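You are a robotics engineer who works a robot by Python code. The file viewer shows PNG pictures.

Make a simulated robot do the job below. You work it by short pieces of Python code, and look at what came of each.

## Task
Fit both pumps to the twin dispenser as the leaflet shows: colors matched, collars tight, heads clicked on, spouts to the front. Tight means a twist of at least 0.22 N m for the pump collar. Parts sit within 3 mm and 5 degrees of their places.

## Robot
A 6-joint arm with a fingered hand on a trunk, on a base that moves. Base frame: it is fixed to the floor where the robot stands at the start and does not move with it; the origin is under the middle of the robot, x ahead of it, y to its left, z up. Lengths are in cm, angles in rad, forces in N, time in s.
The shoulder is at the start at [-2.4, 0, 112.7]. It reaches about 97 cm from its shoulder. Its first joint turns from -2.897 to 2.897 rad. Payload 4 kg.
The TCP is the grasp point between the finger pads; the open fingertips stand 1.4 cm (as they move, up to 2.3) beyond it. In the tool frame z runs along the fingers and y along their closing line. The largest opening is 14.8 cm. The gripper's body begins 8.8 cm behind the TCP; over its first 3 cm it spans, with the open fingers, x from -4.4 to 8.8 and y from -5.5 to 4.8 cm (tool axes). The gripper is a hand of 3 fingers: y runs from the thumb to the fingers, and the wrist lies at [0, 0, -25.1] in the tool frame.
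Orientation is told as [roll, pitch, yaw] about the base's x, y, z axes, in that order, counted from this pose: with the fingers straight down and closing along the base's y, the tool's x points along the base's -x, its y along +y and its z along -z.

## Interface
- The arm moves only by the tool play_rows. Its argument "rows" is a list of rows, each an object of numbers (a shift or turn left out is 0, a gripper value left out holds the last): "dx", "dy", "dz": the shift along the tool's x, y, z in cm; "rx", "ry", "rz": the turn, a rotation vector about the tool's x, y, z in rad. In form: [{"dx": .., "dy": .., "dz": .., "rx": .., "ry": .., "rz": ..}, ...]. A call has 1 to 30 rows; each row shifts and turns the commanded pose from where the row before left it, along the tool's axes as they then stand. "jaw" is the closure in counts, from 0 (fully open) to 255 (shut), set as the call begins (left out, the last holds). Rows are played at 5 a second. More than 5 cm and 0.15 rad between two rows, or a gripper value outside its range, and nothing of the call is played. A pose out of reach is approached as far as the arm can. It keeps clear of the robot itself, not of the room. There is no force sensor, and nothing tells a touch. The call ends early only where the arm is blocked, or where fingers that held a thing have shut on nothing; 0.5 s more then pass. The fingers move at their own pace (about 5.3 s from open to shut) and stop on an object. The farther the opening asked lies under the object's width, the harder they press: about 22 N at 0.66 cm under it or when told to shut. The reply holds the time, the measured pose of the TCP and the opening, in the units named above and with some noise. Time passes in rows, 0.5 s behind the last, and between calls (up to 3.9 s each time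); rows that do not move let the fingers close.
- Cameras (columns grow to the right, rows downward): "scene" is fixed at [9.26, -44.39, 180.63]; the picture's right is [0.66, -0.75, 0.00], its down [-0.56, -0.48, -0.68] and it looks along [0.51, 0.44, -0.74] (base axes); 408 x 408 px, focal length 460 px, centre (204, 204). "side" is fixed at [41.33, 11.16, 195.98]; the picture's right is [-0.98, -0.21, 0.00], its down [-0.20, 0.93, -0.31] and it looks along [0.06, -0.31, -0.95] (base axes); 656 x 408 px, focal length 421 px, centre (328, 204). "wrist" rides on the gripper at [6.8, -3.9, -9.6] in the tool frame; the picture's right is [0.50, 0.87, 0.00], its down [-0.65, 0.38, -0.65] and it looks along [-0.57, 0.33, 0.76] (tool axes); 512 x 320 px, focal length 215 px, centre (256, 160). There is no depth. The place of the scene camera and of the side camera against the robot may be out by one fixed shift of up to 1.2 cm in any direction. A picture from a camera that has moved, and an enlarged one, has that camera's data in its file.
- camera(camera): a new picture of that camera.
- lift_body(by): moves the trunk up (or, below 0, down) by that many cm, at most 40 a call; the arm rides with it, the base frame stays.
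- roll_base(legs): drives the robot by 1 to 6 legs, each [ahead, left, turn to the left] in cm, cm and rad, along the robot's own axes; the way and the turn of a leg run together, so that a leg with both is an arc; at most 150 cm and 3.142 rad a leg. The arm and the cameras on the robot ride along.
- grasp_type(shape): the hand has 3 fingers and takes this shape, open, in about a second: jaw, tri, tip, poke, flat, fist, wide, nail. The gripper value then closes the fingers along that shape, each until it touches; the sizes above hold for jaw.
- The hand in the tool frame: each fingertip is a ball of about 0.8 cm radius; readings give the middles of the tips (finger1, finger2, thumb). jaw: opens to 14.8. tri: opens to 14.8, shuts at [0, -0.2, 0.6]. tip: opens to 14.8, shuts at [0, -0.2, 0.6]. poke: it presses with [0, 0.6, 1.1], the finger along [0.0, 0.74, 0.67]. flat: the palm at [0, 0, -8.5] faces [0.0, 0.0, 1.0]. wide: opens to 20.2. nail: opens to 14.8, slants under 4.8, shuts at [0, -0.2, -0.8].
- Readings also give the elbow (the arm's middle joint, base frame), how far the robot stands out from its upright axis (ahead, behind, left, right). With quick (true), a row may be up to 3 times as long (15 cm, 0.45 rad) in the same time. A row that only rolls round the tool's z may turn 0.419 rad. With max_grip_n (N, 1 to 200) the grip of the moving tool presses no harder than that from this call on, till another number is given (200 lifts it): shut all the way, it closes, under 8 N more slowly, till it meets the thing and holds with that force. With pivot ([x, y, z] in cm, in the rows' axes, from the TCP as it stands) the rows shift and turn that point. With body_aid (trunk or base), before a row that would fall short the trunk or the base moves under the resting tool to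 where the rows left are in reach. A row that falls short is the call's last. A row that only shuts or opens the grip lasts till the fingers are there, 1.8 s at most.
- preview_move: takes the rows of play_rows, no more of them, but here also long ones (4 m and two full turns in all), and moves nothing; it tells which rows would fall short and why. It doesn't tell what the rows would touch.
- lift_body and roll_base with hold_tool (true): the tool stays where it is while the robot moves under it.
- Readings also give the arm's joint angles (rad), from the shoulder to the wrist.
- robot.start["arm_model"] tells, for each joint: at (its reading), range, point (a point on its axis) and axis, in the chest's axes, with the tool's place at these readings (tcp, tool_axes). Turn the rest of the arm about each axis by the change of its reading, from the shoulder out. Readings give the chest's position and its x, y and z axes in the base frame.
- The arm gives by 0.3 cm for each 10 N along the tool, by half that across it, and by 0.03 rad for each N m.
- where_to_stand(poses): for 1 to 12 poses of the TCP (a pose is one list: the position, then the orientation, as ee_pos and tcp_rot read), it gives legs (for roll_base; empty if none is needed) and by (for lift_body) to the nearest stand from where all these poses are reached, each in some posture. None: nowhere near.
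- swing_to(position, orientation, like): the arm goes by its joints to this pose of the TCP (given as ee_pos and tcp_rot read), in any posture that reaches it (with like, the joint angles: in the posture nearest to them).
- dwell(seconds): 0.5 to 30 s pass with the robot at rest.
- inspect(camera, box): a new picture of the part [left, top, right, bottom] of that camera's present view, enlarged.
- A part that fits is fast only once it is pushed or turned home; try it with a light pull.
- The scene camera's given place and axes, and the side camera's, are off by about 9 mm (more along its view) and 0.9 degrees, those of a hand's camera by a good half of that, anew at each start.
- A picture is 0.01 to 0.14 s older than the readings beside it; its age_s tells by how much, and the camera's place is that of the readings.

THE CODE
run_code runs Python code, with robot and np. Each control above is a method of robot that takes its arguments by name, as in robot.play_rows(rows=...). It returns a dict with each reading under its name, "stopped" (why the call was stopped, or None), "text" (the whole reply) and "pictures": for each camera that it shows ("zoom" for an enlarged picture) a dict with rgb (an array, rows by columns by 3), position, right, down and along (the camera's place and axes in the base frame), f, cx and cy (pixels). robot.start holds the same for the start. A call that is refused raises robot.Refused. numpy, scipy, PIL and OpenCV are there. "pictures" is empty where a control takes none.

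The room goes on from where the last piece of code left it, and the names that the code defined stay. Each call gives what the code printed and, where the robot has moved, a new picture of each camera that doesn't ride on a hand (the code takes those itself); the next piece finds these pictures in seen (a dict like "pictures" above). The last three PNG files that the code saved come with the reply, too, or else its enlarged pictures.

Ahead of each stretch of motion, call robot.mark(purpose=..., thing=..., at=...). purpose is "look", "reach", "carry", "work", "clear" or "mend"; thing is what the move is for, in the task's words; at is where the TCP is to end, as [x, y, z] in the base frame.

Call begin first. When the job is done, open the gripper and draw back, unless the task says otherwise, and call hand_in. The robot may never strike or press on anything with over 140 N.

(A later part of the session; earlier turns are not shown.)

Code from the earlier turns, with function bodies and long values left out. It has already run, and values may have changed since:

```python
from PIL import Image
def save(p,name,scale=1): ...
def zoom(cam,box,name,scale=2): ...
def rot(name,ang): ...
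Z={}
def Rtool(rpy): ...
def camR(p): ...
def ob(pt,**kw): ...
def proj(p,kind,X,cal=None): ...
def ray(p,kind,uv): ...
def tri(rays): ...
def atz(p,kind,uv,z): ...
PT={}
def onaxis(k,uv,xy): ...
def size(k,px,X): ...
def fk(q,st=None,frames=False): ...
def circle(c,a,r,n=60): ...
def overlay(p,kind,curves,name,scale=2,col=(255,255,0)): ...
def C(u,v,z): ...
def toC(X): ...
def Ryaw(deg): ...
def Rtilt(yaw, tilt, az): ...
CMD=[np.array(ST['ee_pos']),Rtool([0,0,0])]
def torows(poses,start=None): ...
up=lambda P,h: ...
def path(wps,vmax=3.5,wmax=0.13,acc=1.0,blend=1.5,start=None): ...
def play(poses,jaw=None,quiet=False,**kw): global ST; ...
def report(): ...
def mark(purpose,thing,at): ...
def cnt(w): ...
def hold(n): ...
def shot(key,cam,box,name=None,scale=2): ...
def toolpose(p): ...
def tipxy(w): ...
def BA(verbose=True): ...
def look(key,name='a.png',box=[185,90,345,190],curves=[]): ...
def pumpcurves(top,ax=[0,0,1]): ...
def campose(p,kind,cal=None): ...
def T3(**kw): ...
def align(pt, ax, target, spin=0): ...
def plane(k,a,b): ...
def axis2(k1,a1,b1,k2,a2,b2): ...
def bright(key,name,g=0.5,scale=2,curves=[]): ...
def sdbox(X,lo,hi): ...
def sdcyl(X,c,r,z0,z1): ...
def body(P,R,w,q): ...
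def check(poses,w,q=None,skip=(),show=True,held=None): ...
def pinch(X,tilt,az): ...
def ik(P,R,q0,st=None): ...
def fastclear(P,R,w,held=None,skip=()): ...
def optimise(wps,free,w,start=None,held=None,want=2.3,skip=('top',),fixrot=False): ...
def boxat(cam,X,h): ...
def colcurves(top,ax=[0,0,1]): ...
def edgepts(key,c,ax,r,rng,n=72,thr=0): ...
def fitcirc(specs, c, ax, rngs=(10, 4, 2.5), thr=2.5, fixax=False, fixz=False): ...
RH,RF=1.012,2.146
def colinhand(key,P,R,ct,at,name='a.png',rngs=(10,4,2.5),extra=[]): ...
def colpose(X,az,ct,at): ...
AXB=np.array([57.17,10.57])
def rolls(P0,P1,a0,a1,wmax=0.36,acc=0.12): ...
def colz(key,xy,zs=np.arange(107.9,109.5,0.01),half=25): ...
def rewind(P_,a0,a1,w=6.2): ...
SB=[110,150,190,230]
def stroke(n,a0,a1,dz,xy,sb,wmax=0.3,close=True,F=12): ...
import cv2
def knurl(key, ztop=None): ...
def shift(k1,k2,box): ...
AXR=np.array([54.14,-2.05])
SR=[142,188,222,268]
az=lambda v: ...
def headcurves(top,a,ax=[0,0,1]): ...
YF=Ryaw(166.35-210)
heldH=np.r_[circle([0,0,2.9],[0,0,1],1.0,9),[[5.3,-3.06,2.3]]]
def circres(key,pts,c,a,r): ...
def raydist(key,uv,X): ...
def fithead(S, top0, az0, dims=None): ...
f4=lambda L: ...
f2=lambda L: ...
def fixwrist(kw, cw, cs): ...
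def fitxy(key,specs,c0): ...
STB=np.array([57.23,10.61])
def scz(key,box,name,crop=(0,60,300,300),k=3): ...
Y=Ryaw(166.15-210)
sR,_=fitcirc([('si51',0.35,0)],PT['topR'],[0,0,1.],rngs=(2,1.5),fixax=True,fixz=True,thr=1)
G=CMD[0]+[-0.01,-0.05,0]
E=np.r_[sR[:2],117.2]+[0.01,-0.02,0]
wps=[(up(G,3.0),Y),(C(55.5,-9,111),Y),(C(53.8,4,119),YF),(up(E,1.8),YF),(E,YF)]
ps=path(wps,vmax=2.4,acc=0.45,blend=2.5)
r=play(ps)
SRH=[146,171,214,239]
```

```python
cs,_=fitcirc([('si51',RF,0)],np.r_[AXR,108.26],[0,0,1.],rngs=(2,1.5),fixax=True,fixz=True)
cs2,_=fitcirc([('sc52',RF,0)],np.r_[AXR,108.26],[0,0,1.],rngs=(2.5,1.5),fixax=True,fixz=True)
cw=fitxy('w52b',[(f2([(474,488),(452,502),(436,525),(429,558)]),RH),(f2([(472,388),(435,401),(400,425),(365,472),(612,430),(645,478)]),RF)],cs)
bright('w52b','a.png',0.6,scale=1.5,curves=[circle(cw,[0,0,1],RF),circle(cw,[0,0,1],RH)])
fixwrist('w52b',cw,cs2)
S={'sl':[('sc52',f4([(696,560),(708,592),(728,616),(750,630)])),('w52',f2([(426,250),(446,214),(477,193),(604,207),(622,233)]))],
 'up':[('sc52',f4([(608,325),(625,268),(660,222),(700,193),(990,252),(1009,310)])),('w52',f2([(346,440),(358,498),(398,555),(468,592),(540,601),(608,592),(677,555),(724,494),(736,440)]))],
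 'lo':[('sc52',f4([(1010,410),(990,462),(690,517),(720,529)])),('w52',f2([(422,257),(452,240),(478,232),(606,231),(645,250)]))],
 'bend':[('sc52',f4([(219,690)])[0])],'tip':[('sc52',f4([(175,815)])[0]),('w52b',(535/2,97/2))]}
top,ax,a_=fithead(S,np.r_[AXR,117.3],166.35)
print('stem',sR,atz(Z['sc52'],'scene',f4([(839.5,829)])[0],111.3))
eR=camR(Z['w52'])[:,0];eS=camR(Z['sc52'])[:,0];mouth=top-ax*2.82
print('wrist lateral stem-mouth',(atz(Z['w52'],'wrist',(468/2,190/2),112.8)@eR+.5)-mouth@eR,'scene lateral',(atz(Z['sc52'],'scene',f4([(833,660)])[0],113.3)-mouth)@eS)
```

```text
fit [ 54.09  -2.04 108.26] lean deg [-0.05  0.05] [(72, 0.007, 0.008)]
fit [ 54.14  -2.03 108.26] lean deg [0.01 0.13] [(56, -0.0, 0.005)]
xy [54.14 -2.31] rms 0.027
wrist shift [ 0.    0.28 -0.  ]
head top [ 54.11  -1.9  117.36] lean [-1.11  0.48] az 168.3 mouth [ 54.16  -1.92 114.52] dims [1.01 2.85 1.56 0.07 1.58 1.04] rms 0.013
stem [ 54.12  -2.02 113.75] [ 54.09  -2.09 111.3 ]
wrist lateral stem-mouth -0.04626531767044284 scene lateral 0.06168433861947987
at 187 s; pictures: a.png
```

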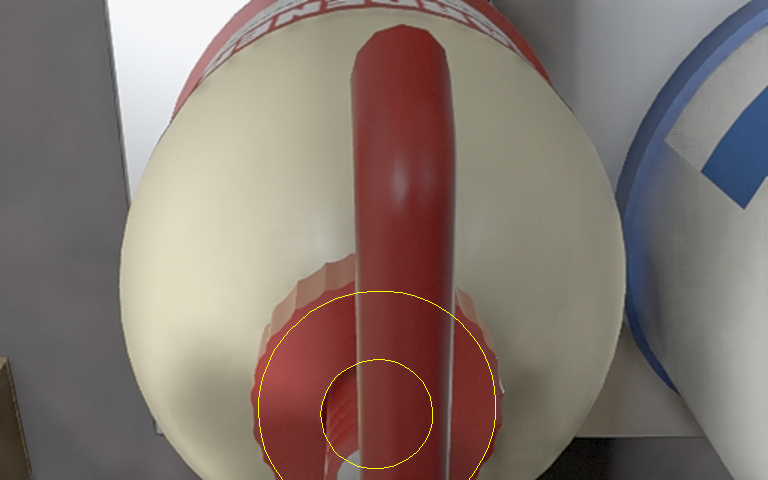

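```python
STR=mouth[:2]+[0.02,-0.06]
Pn,Rn=align(mouth,ax,np.r_[STR,113.15],spin=np.radians(166.35-a_))
r=play(path([(up(Pn,0.85),Rn),(Pn,Rn)],vmax=0.35,acc=0.2,blend=0.2))
P,R=look('w53',name=None,box=[220,85,310,178]);bright('w53','a.png',0.5,scale=1.5)
scz('sc53',SRH,'b.png',k=3,crop=(0,80,300,340))
def tipshift(k1,k2,box):
    f=lambda k:(np.asarray(Z[k]['rgb'],np.float32)[...,1])
    a=f(k1)[box[1]:box[3],box[0]:box[2]];m=cv2.matchTemplate(f(k2),a,cv2.TM_CCOEFF_NORMED);y,x=np.unravel_index(m.argmax(),m.shape)
    dy=(m[y-1,x]-m[y+1,x])/(2*(m[y-1,x]-2*m[y,x]+m[y+1,x]));return x-box[0],y+dy-box[1]
k_=np.diff(proj(Z['sc52'],'scene',np.array([C(47,10.8,115.5),C(47,10.8,114.5)]))[:,1])[0]
d=tipshift('sc52','sc53',[20,235,70,280]);print(d,'mouth z',114.52-d[1]/k_)
```

```text
t 188.5 pos [54.18, -2.23, 116.01] err [-0.02 -0.11  0.21] rot err mrad [-2.6 -2.9  1.8] w 2.43 tips [[1.93, 1.1, 0.63], [-1.75, 1.02, 0.5], [0.04, -1.89, 0.62]] q [0.045, 0.401, 0.0, 1.203, 0.01, 1.422, -0.822]
cam-derived tcp [ 54.13  -2.36 116.11] cmd-act [ 0.07  0.24 -0.3 ] rot [-3.2 -1.7  2.1]
(np.int64(3), np.float64(20.9455239251256)) mouth z 113.52813864443303
at 189 s; pictures: scene, side, a.png, b.png
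```

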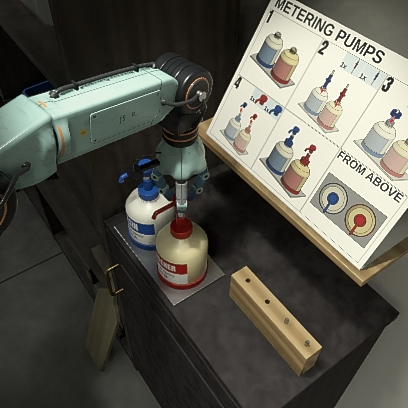

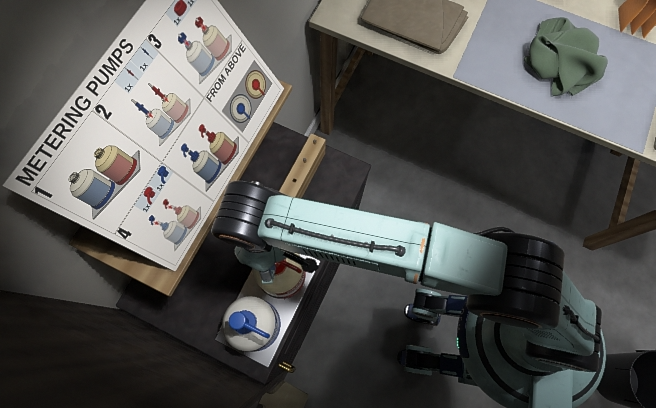

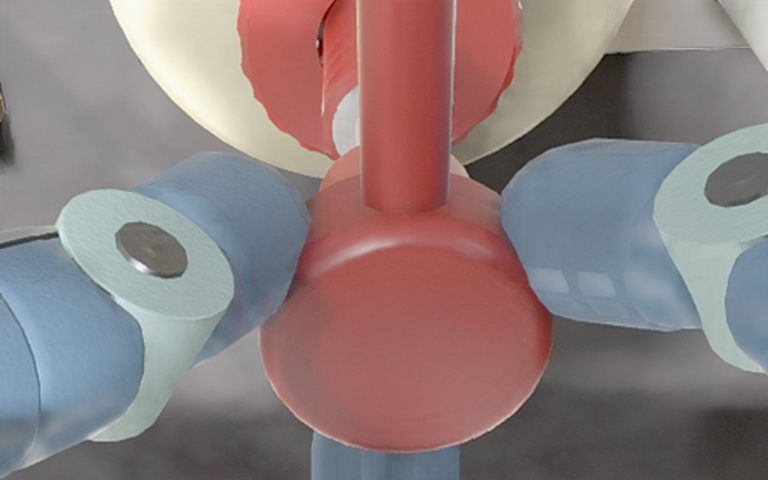

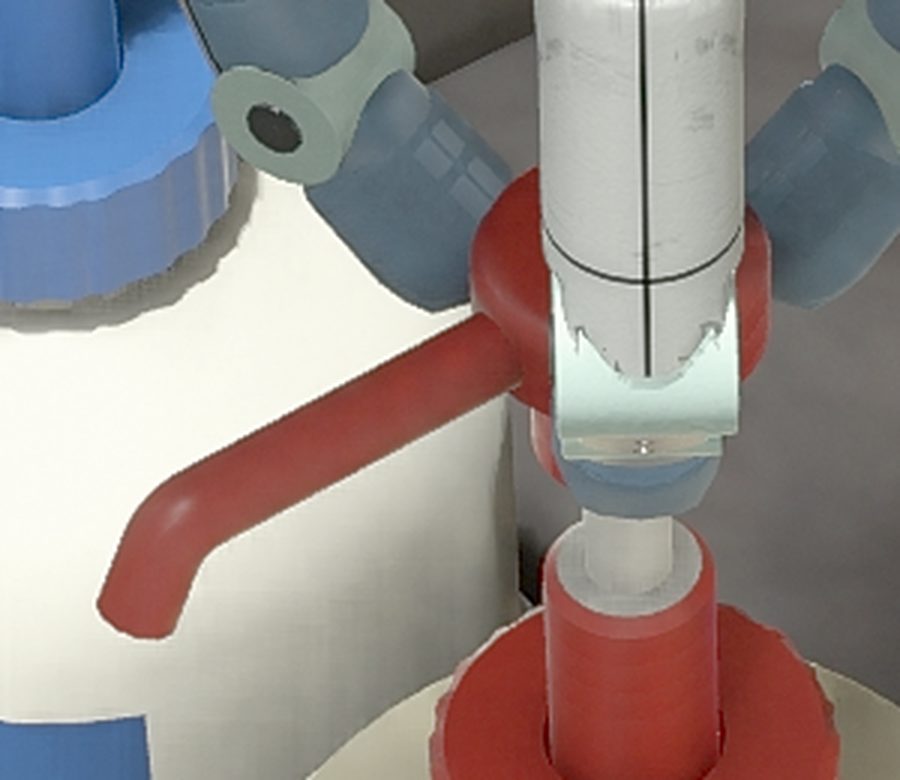

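```python
mark('work','red head',np.r_[STR,115.0])
r=play(path([(up(CMD[0],-1.9),CMD[1])],vmax=0.25,acc=0.15))
P,R=look('w54',name=None,box=[220,85,310,178]);bright('w54','a.png',0.5,scale=1.5)
scz('sc54',SRH,'b.png',k=3,crop=(0,80,300,340))
d=tipshift('sc53','sc54',[22,255,72,300]);print(d,'sank',d[1]/k_)
```

```text
t 190.5 pos [54.07, -2.25, 114.97] err [-0.13 -0.13  1.07] rot err mrad [ -2.7 -12.8   1.7] w 2.5 tips [[1.95, 1.07, 0.49], [-1.75, 1.02, 0.5], [0.03, -1.85, 0.58]] q [0.047, 0.4, 0.0, 1.237, 0.012, 1.381, -0.824]
cam-derived tcp [ 54.08  -2.28 114.9 ] cmd-act [ 0.13  0.16 -0.99] rot [-4.1 -8.3  1.1]
(np.int64(2), np.float64(22.247270852327347)) sank 1.0535047155724195
at 191 s; pictures: scene, side, a.png, b.png
```

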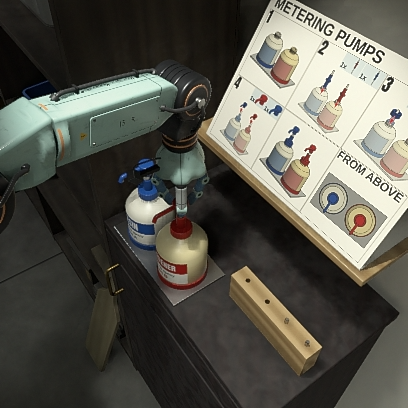

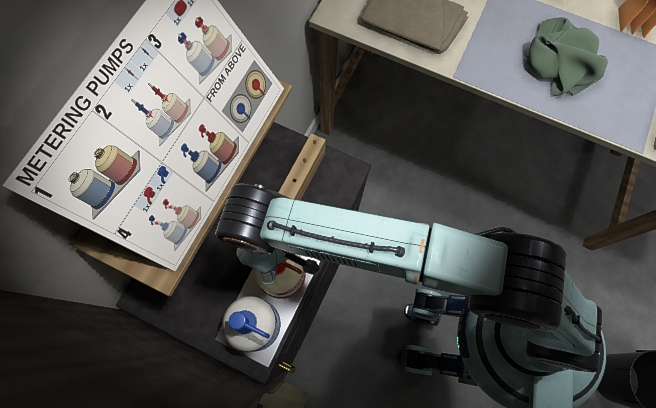

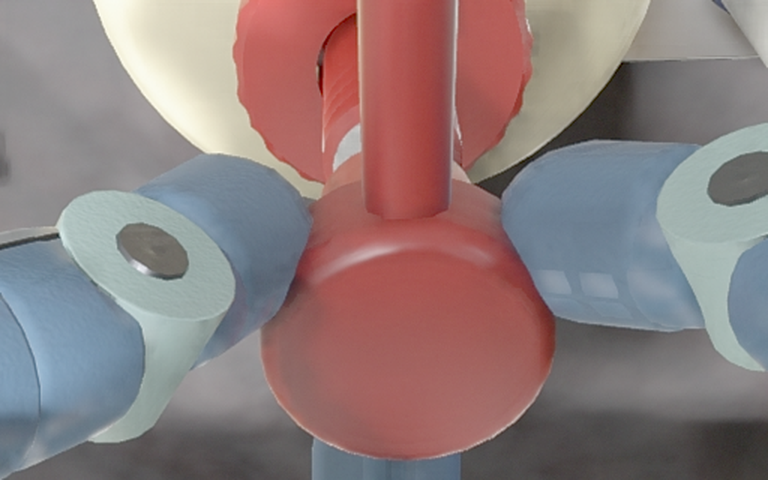

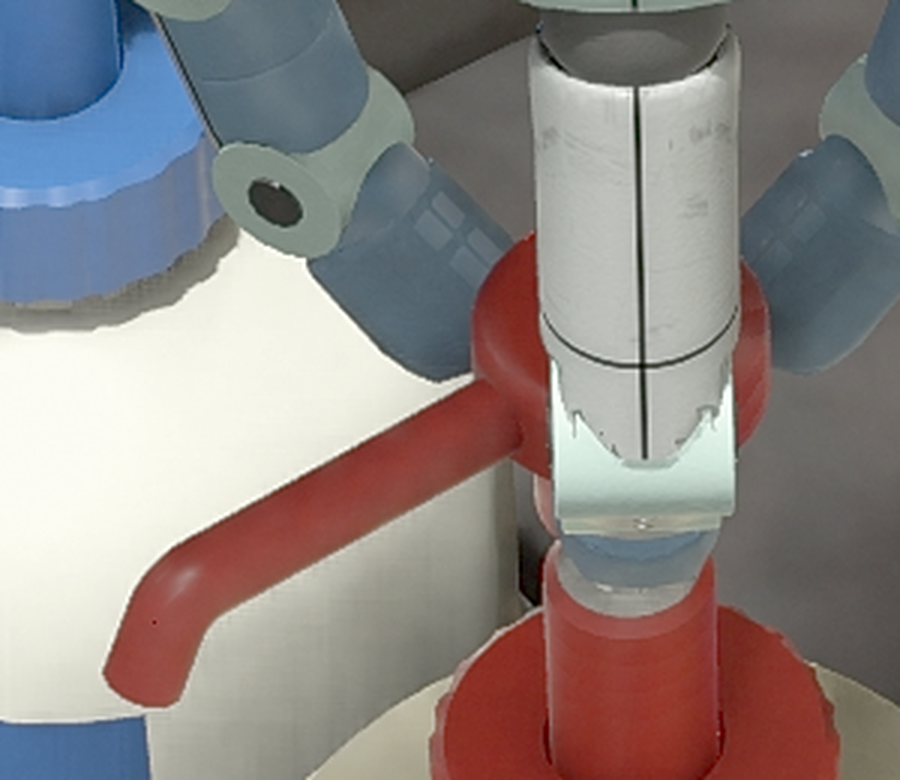

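```python
r=play(path([(up(CMD[0],1.48),CMD[1])],vmax=0.4,acc=0.25))
P,R=look('w55',name=None,box=[220,85,310,178])
scz('sc55',SRH,'b.png',k=3,crop=(0,80,300,340))
d=tipshift('sc54','sc55',[24,277,74,322]);print(d,'sank',d[1]/k_)
```

```text
t 191.7 pos [54.09, -2.28, 115.2] err [-0.11 -0.16 -0.18] rot err mrad [-5.4 -1.5  1.8] w 2.46 tips [[1.96, 1.07, 0.58], [-1.75, 1.02, 0.5], [-0.05, -1.99, 0.58]] q [0.045, 0.403, 0.0, 1.222, 0.01, 1.403, -0.822]
cam-derived tcp [ 54.11  -2.44 115.11] cmd-act [0.09 0.32 0.28] rot [-2.9  2.4  0.9]
(np.int64(0), np.float64(-2.9567516520619392)) sank -0.1400150080834716
at 192 s; pictures: scene, side, b.png
```

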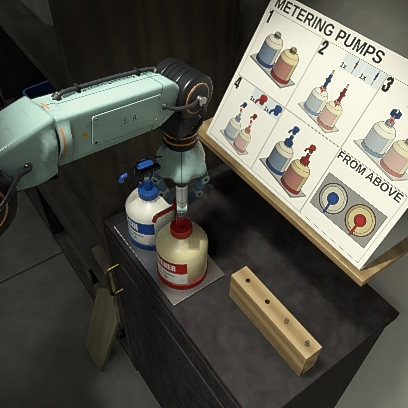

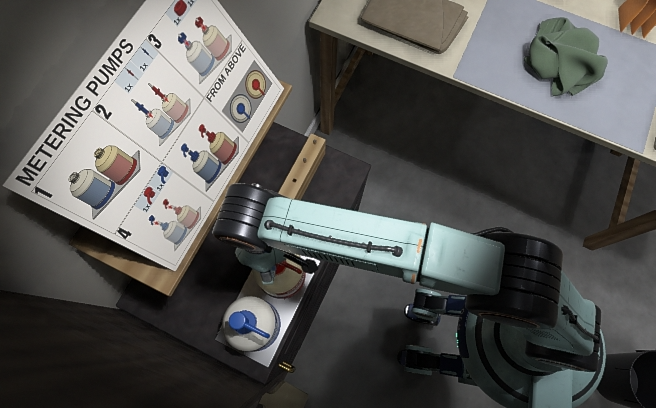

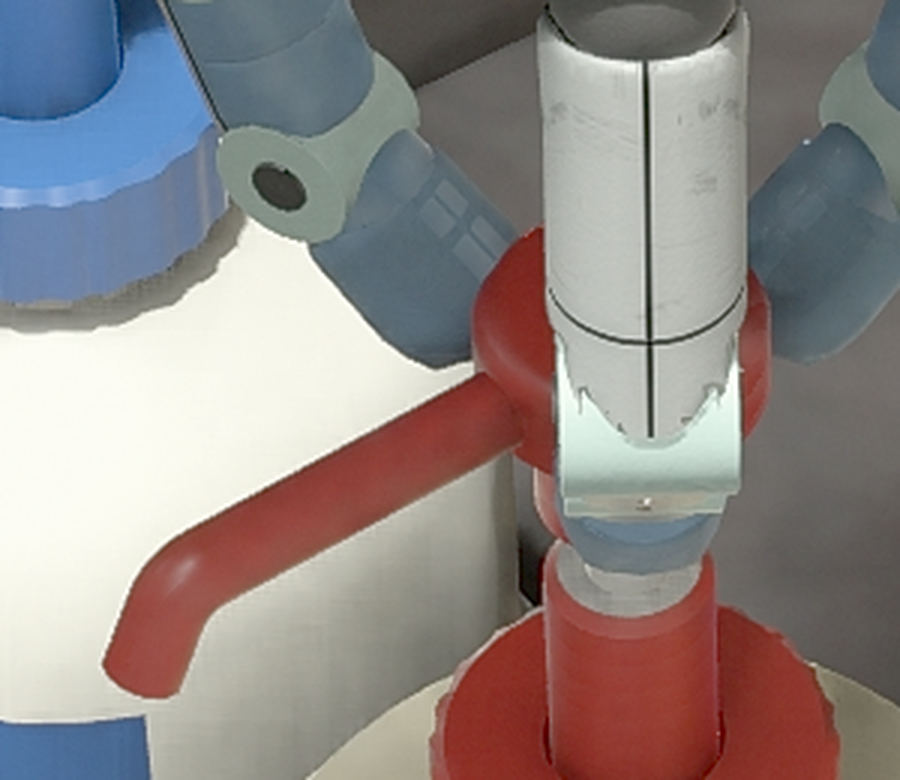

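```python
E=np.array([36.,0,121]);U=np.r_[CMD[0][:2],120.0]
mark('clear','red head',E)
r=play([(up(CMD[0],-0.3),CMD[1])]*4,jaw=cnt(8.0));assert r['gripper_width']>4.8
ps=path([(U,CMD[1]),(E,YF)],vmax=2.6,acc=0.6,blend=2.5);check(ps,8.0)
r=play(ps)
shot('sif','side',[205,235,325,365]);shot('scf','scene',[108,150,218,260])
cv=[]
for xy in (STB,sR[:2]): cv+=[np.array([np.r_[xy,114.6],np.r_[xy,114.6]+C(-5.6,0,0)]),circle(np.r_[xy,115.15],[0,0,1],1.57)]
bright('sif','a.png',0.8,curves=cv);bright('scf','b.png',0.8,curves=cv+[circle(np.r_[xy,112.36],[0,0,1],1.0) for xy in (STB,sR[:2])])
shot('scfB','scene',SB);shot('scfR','scene',SR);print(colz('scfB',AXB),colz('scfR',AXR))
```

```text
t 193.0 pos [54.11, -2.28, 115.22] err [-0.09 -0.16  0.14] rot err mrad [-4.  -2.9  1.8] w 7.99 tips [[4.23, 2.43, 0.62], [-4.2, 2.37, 0.51], [0.1, -4.84, 0.59]] q [0.045, 0.403, 0.0, 1.222, 0.01, 1.4, -0.822]
13 {'pumpR': (3.55, 'tip0', 0)} 
  q [ 0.   -0.13  0.    1.8   0.    1.34 -0.81] min [ 0.   -0.13  0.    1.14  0.    1.34 -0.82] max [ 0.04  0.4   0.    1.8   0.01  1.51 -0.81] step [0.01 0.08 0.   0.12 0.   0.04 0.  ]
t 196.0 pos [36.02, -0.13, 120.96] err [ 0.02 -0.13 -0.04] rot err mrad [ 2.2 -2.1 -9.2] w 8.01 tips [[4.23, 2.43, 0.62], [-4.2, 2.37, 0.51], [0.1, -4.84, 0.59]] q [0.007, -0.133, 0.0, 1.798, 0.003, 1.342, -0.808]
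[109.49, 108.22] [107.9, 108.25]
at 196 s; pictures: scene, side, a.png, b.png
```

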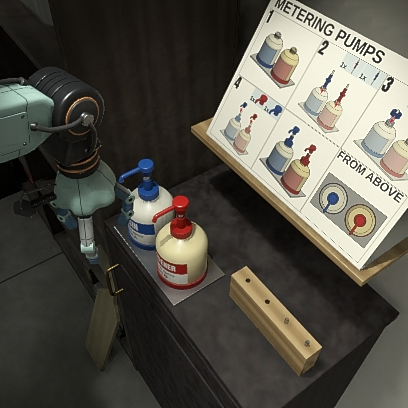

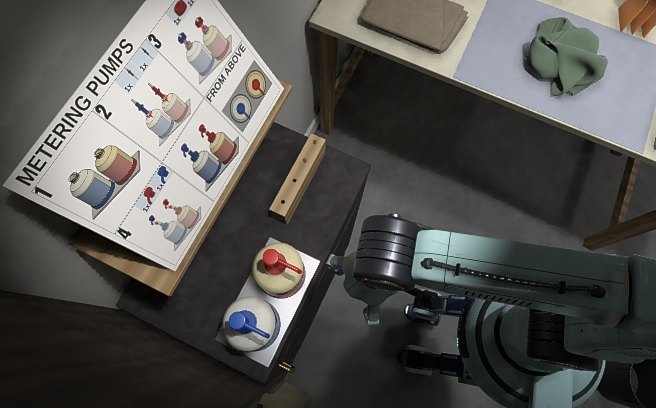

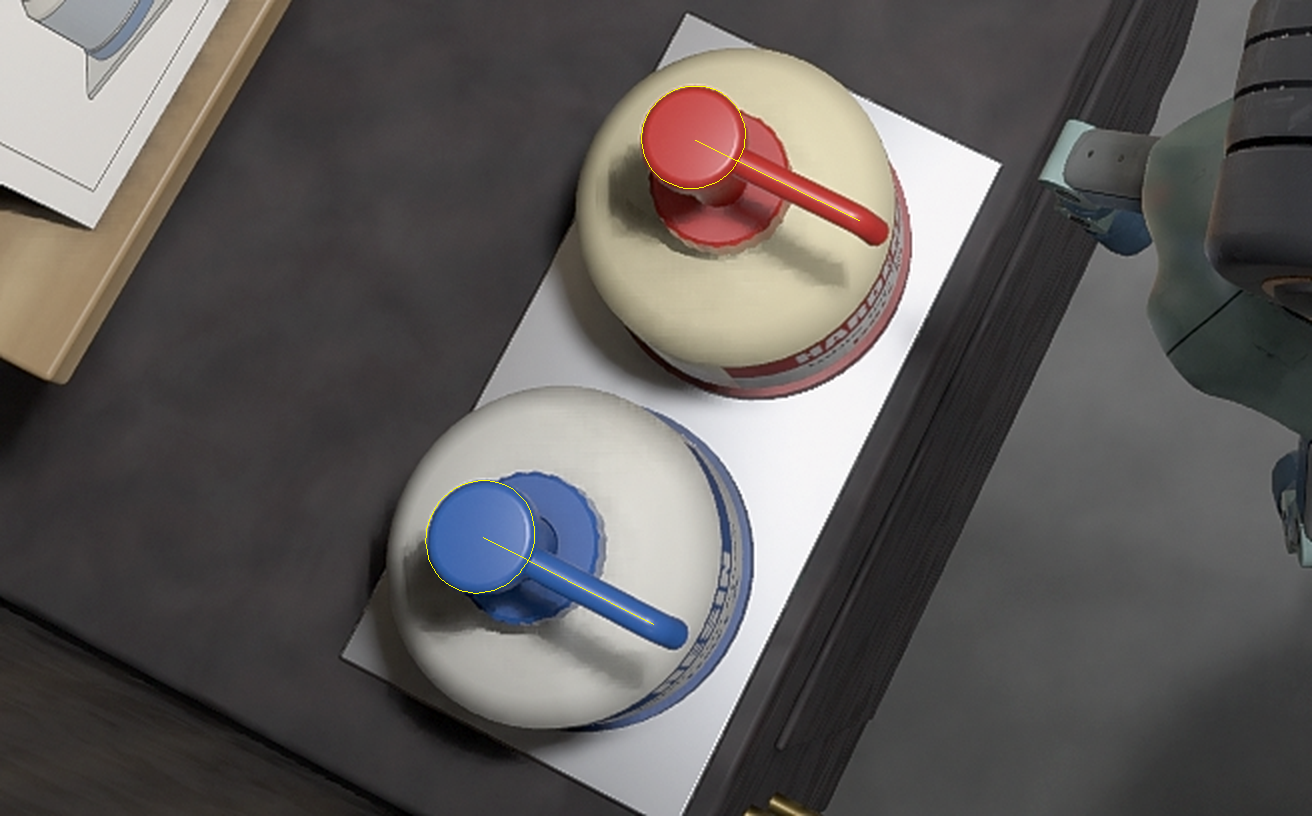

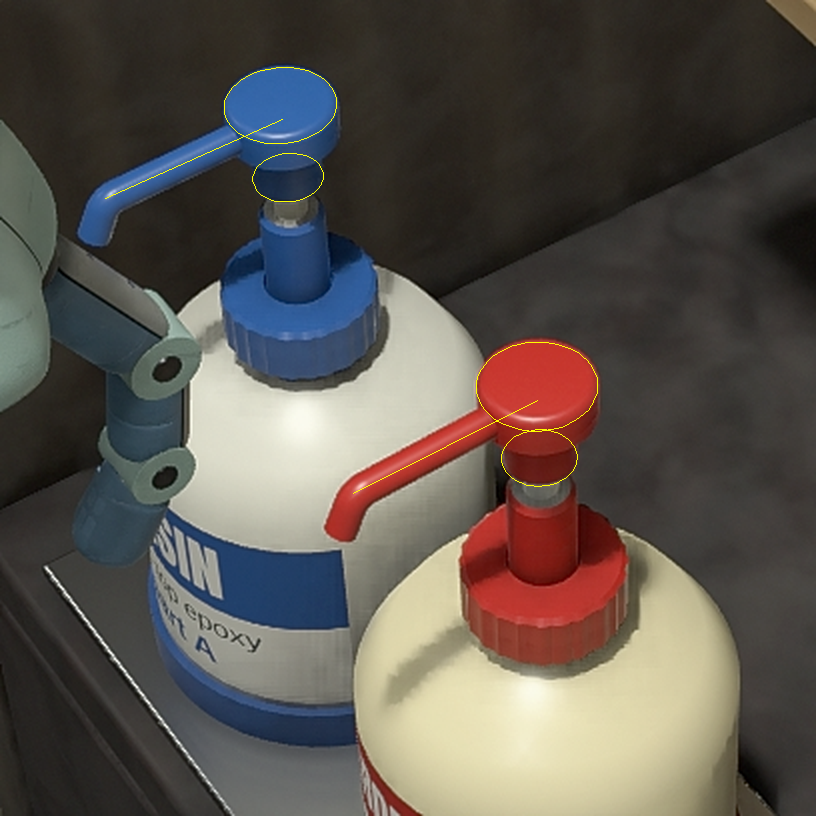

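```python
Z['s0']=robot.start['pictures']['side'];Z['s1']=robot.camera(camera='side')['pictures']['side']
for n,b in [('leaflet',[60,60,240,230]),('rack end',[262,207,296,228]),('plate',[300,245,325,280]),('plate left',[212,345,280,372])]: print(n,shift('s0','s1',b))
d=np.abs(np.asarray(Z['s0']['rgb'],float)-np.asarray(Z['s1']['rgb'],float));Image.fromarray(np.clip(d*3,0,255).astype(np.uint8)).save('a.png')
```

```text
leaflet (array([0., 0.], dtype=float32), 0.9991290512157923)
rack end (array([0.1 , 0.03], dtype=float32), 0.9919500828243639)
plate (array([-0.  , -0.02], dtype=float32), 0.9979888231051312)
plate left (array([ 0.03, -0.03], dtype=float32), 0.999691916288246)
at 196 s; pictures: a.png
```

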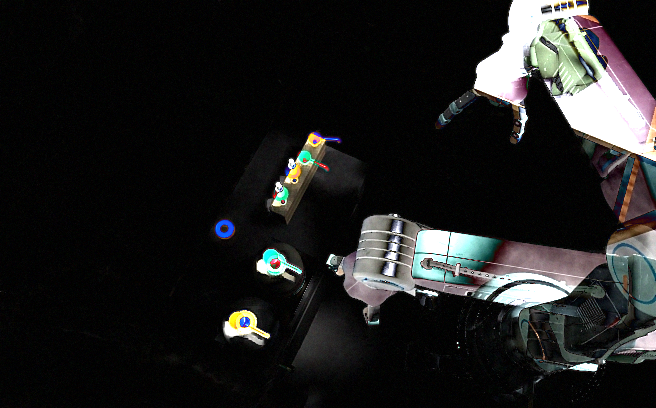

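Request:
hand_in()

```text
Handed in.
```

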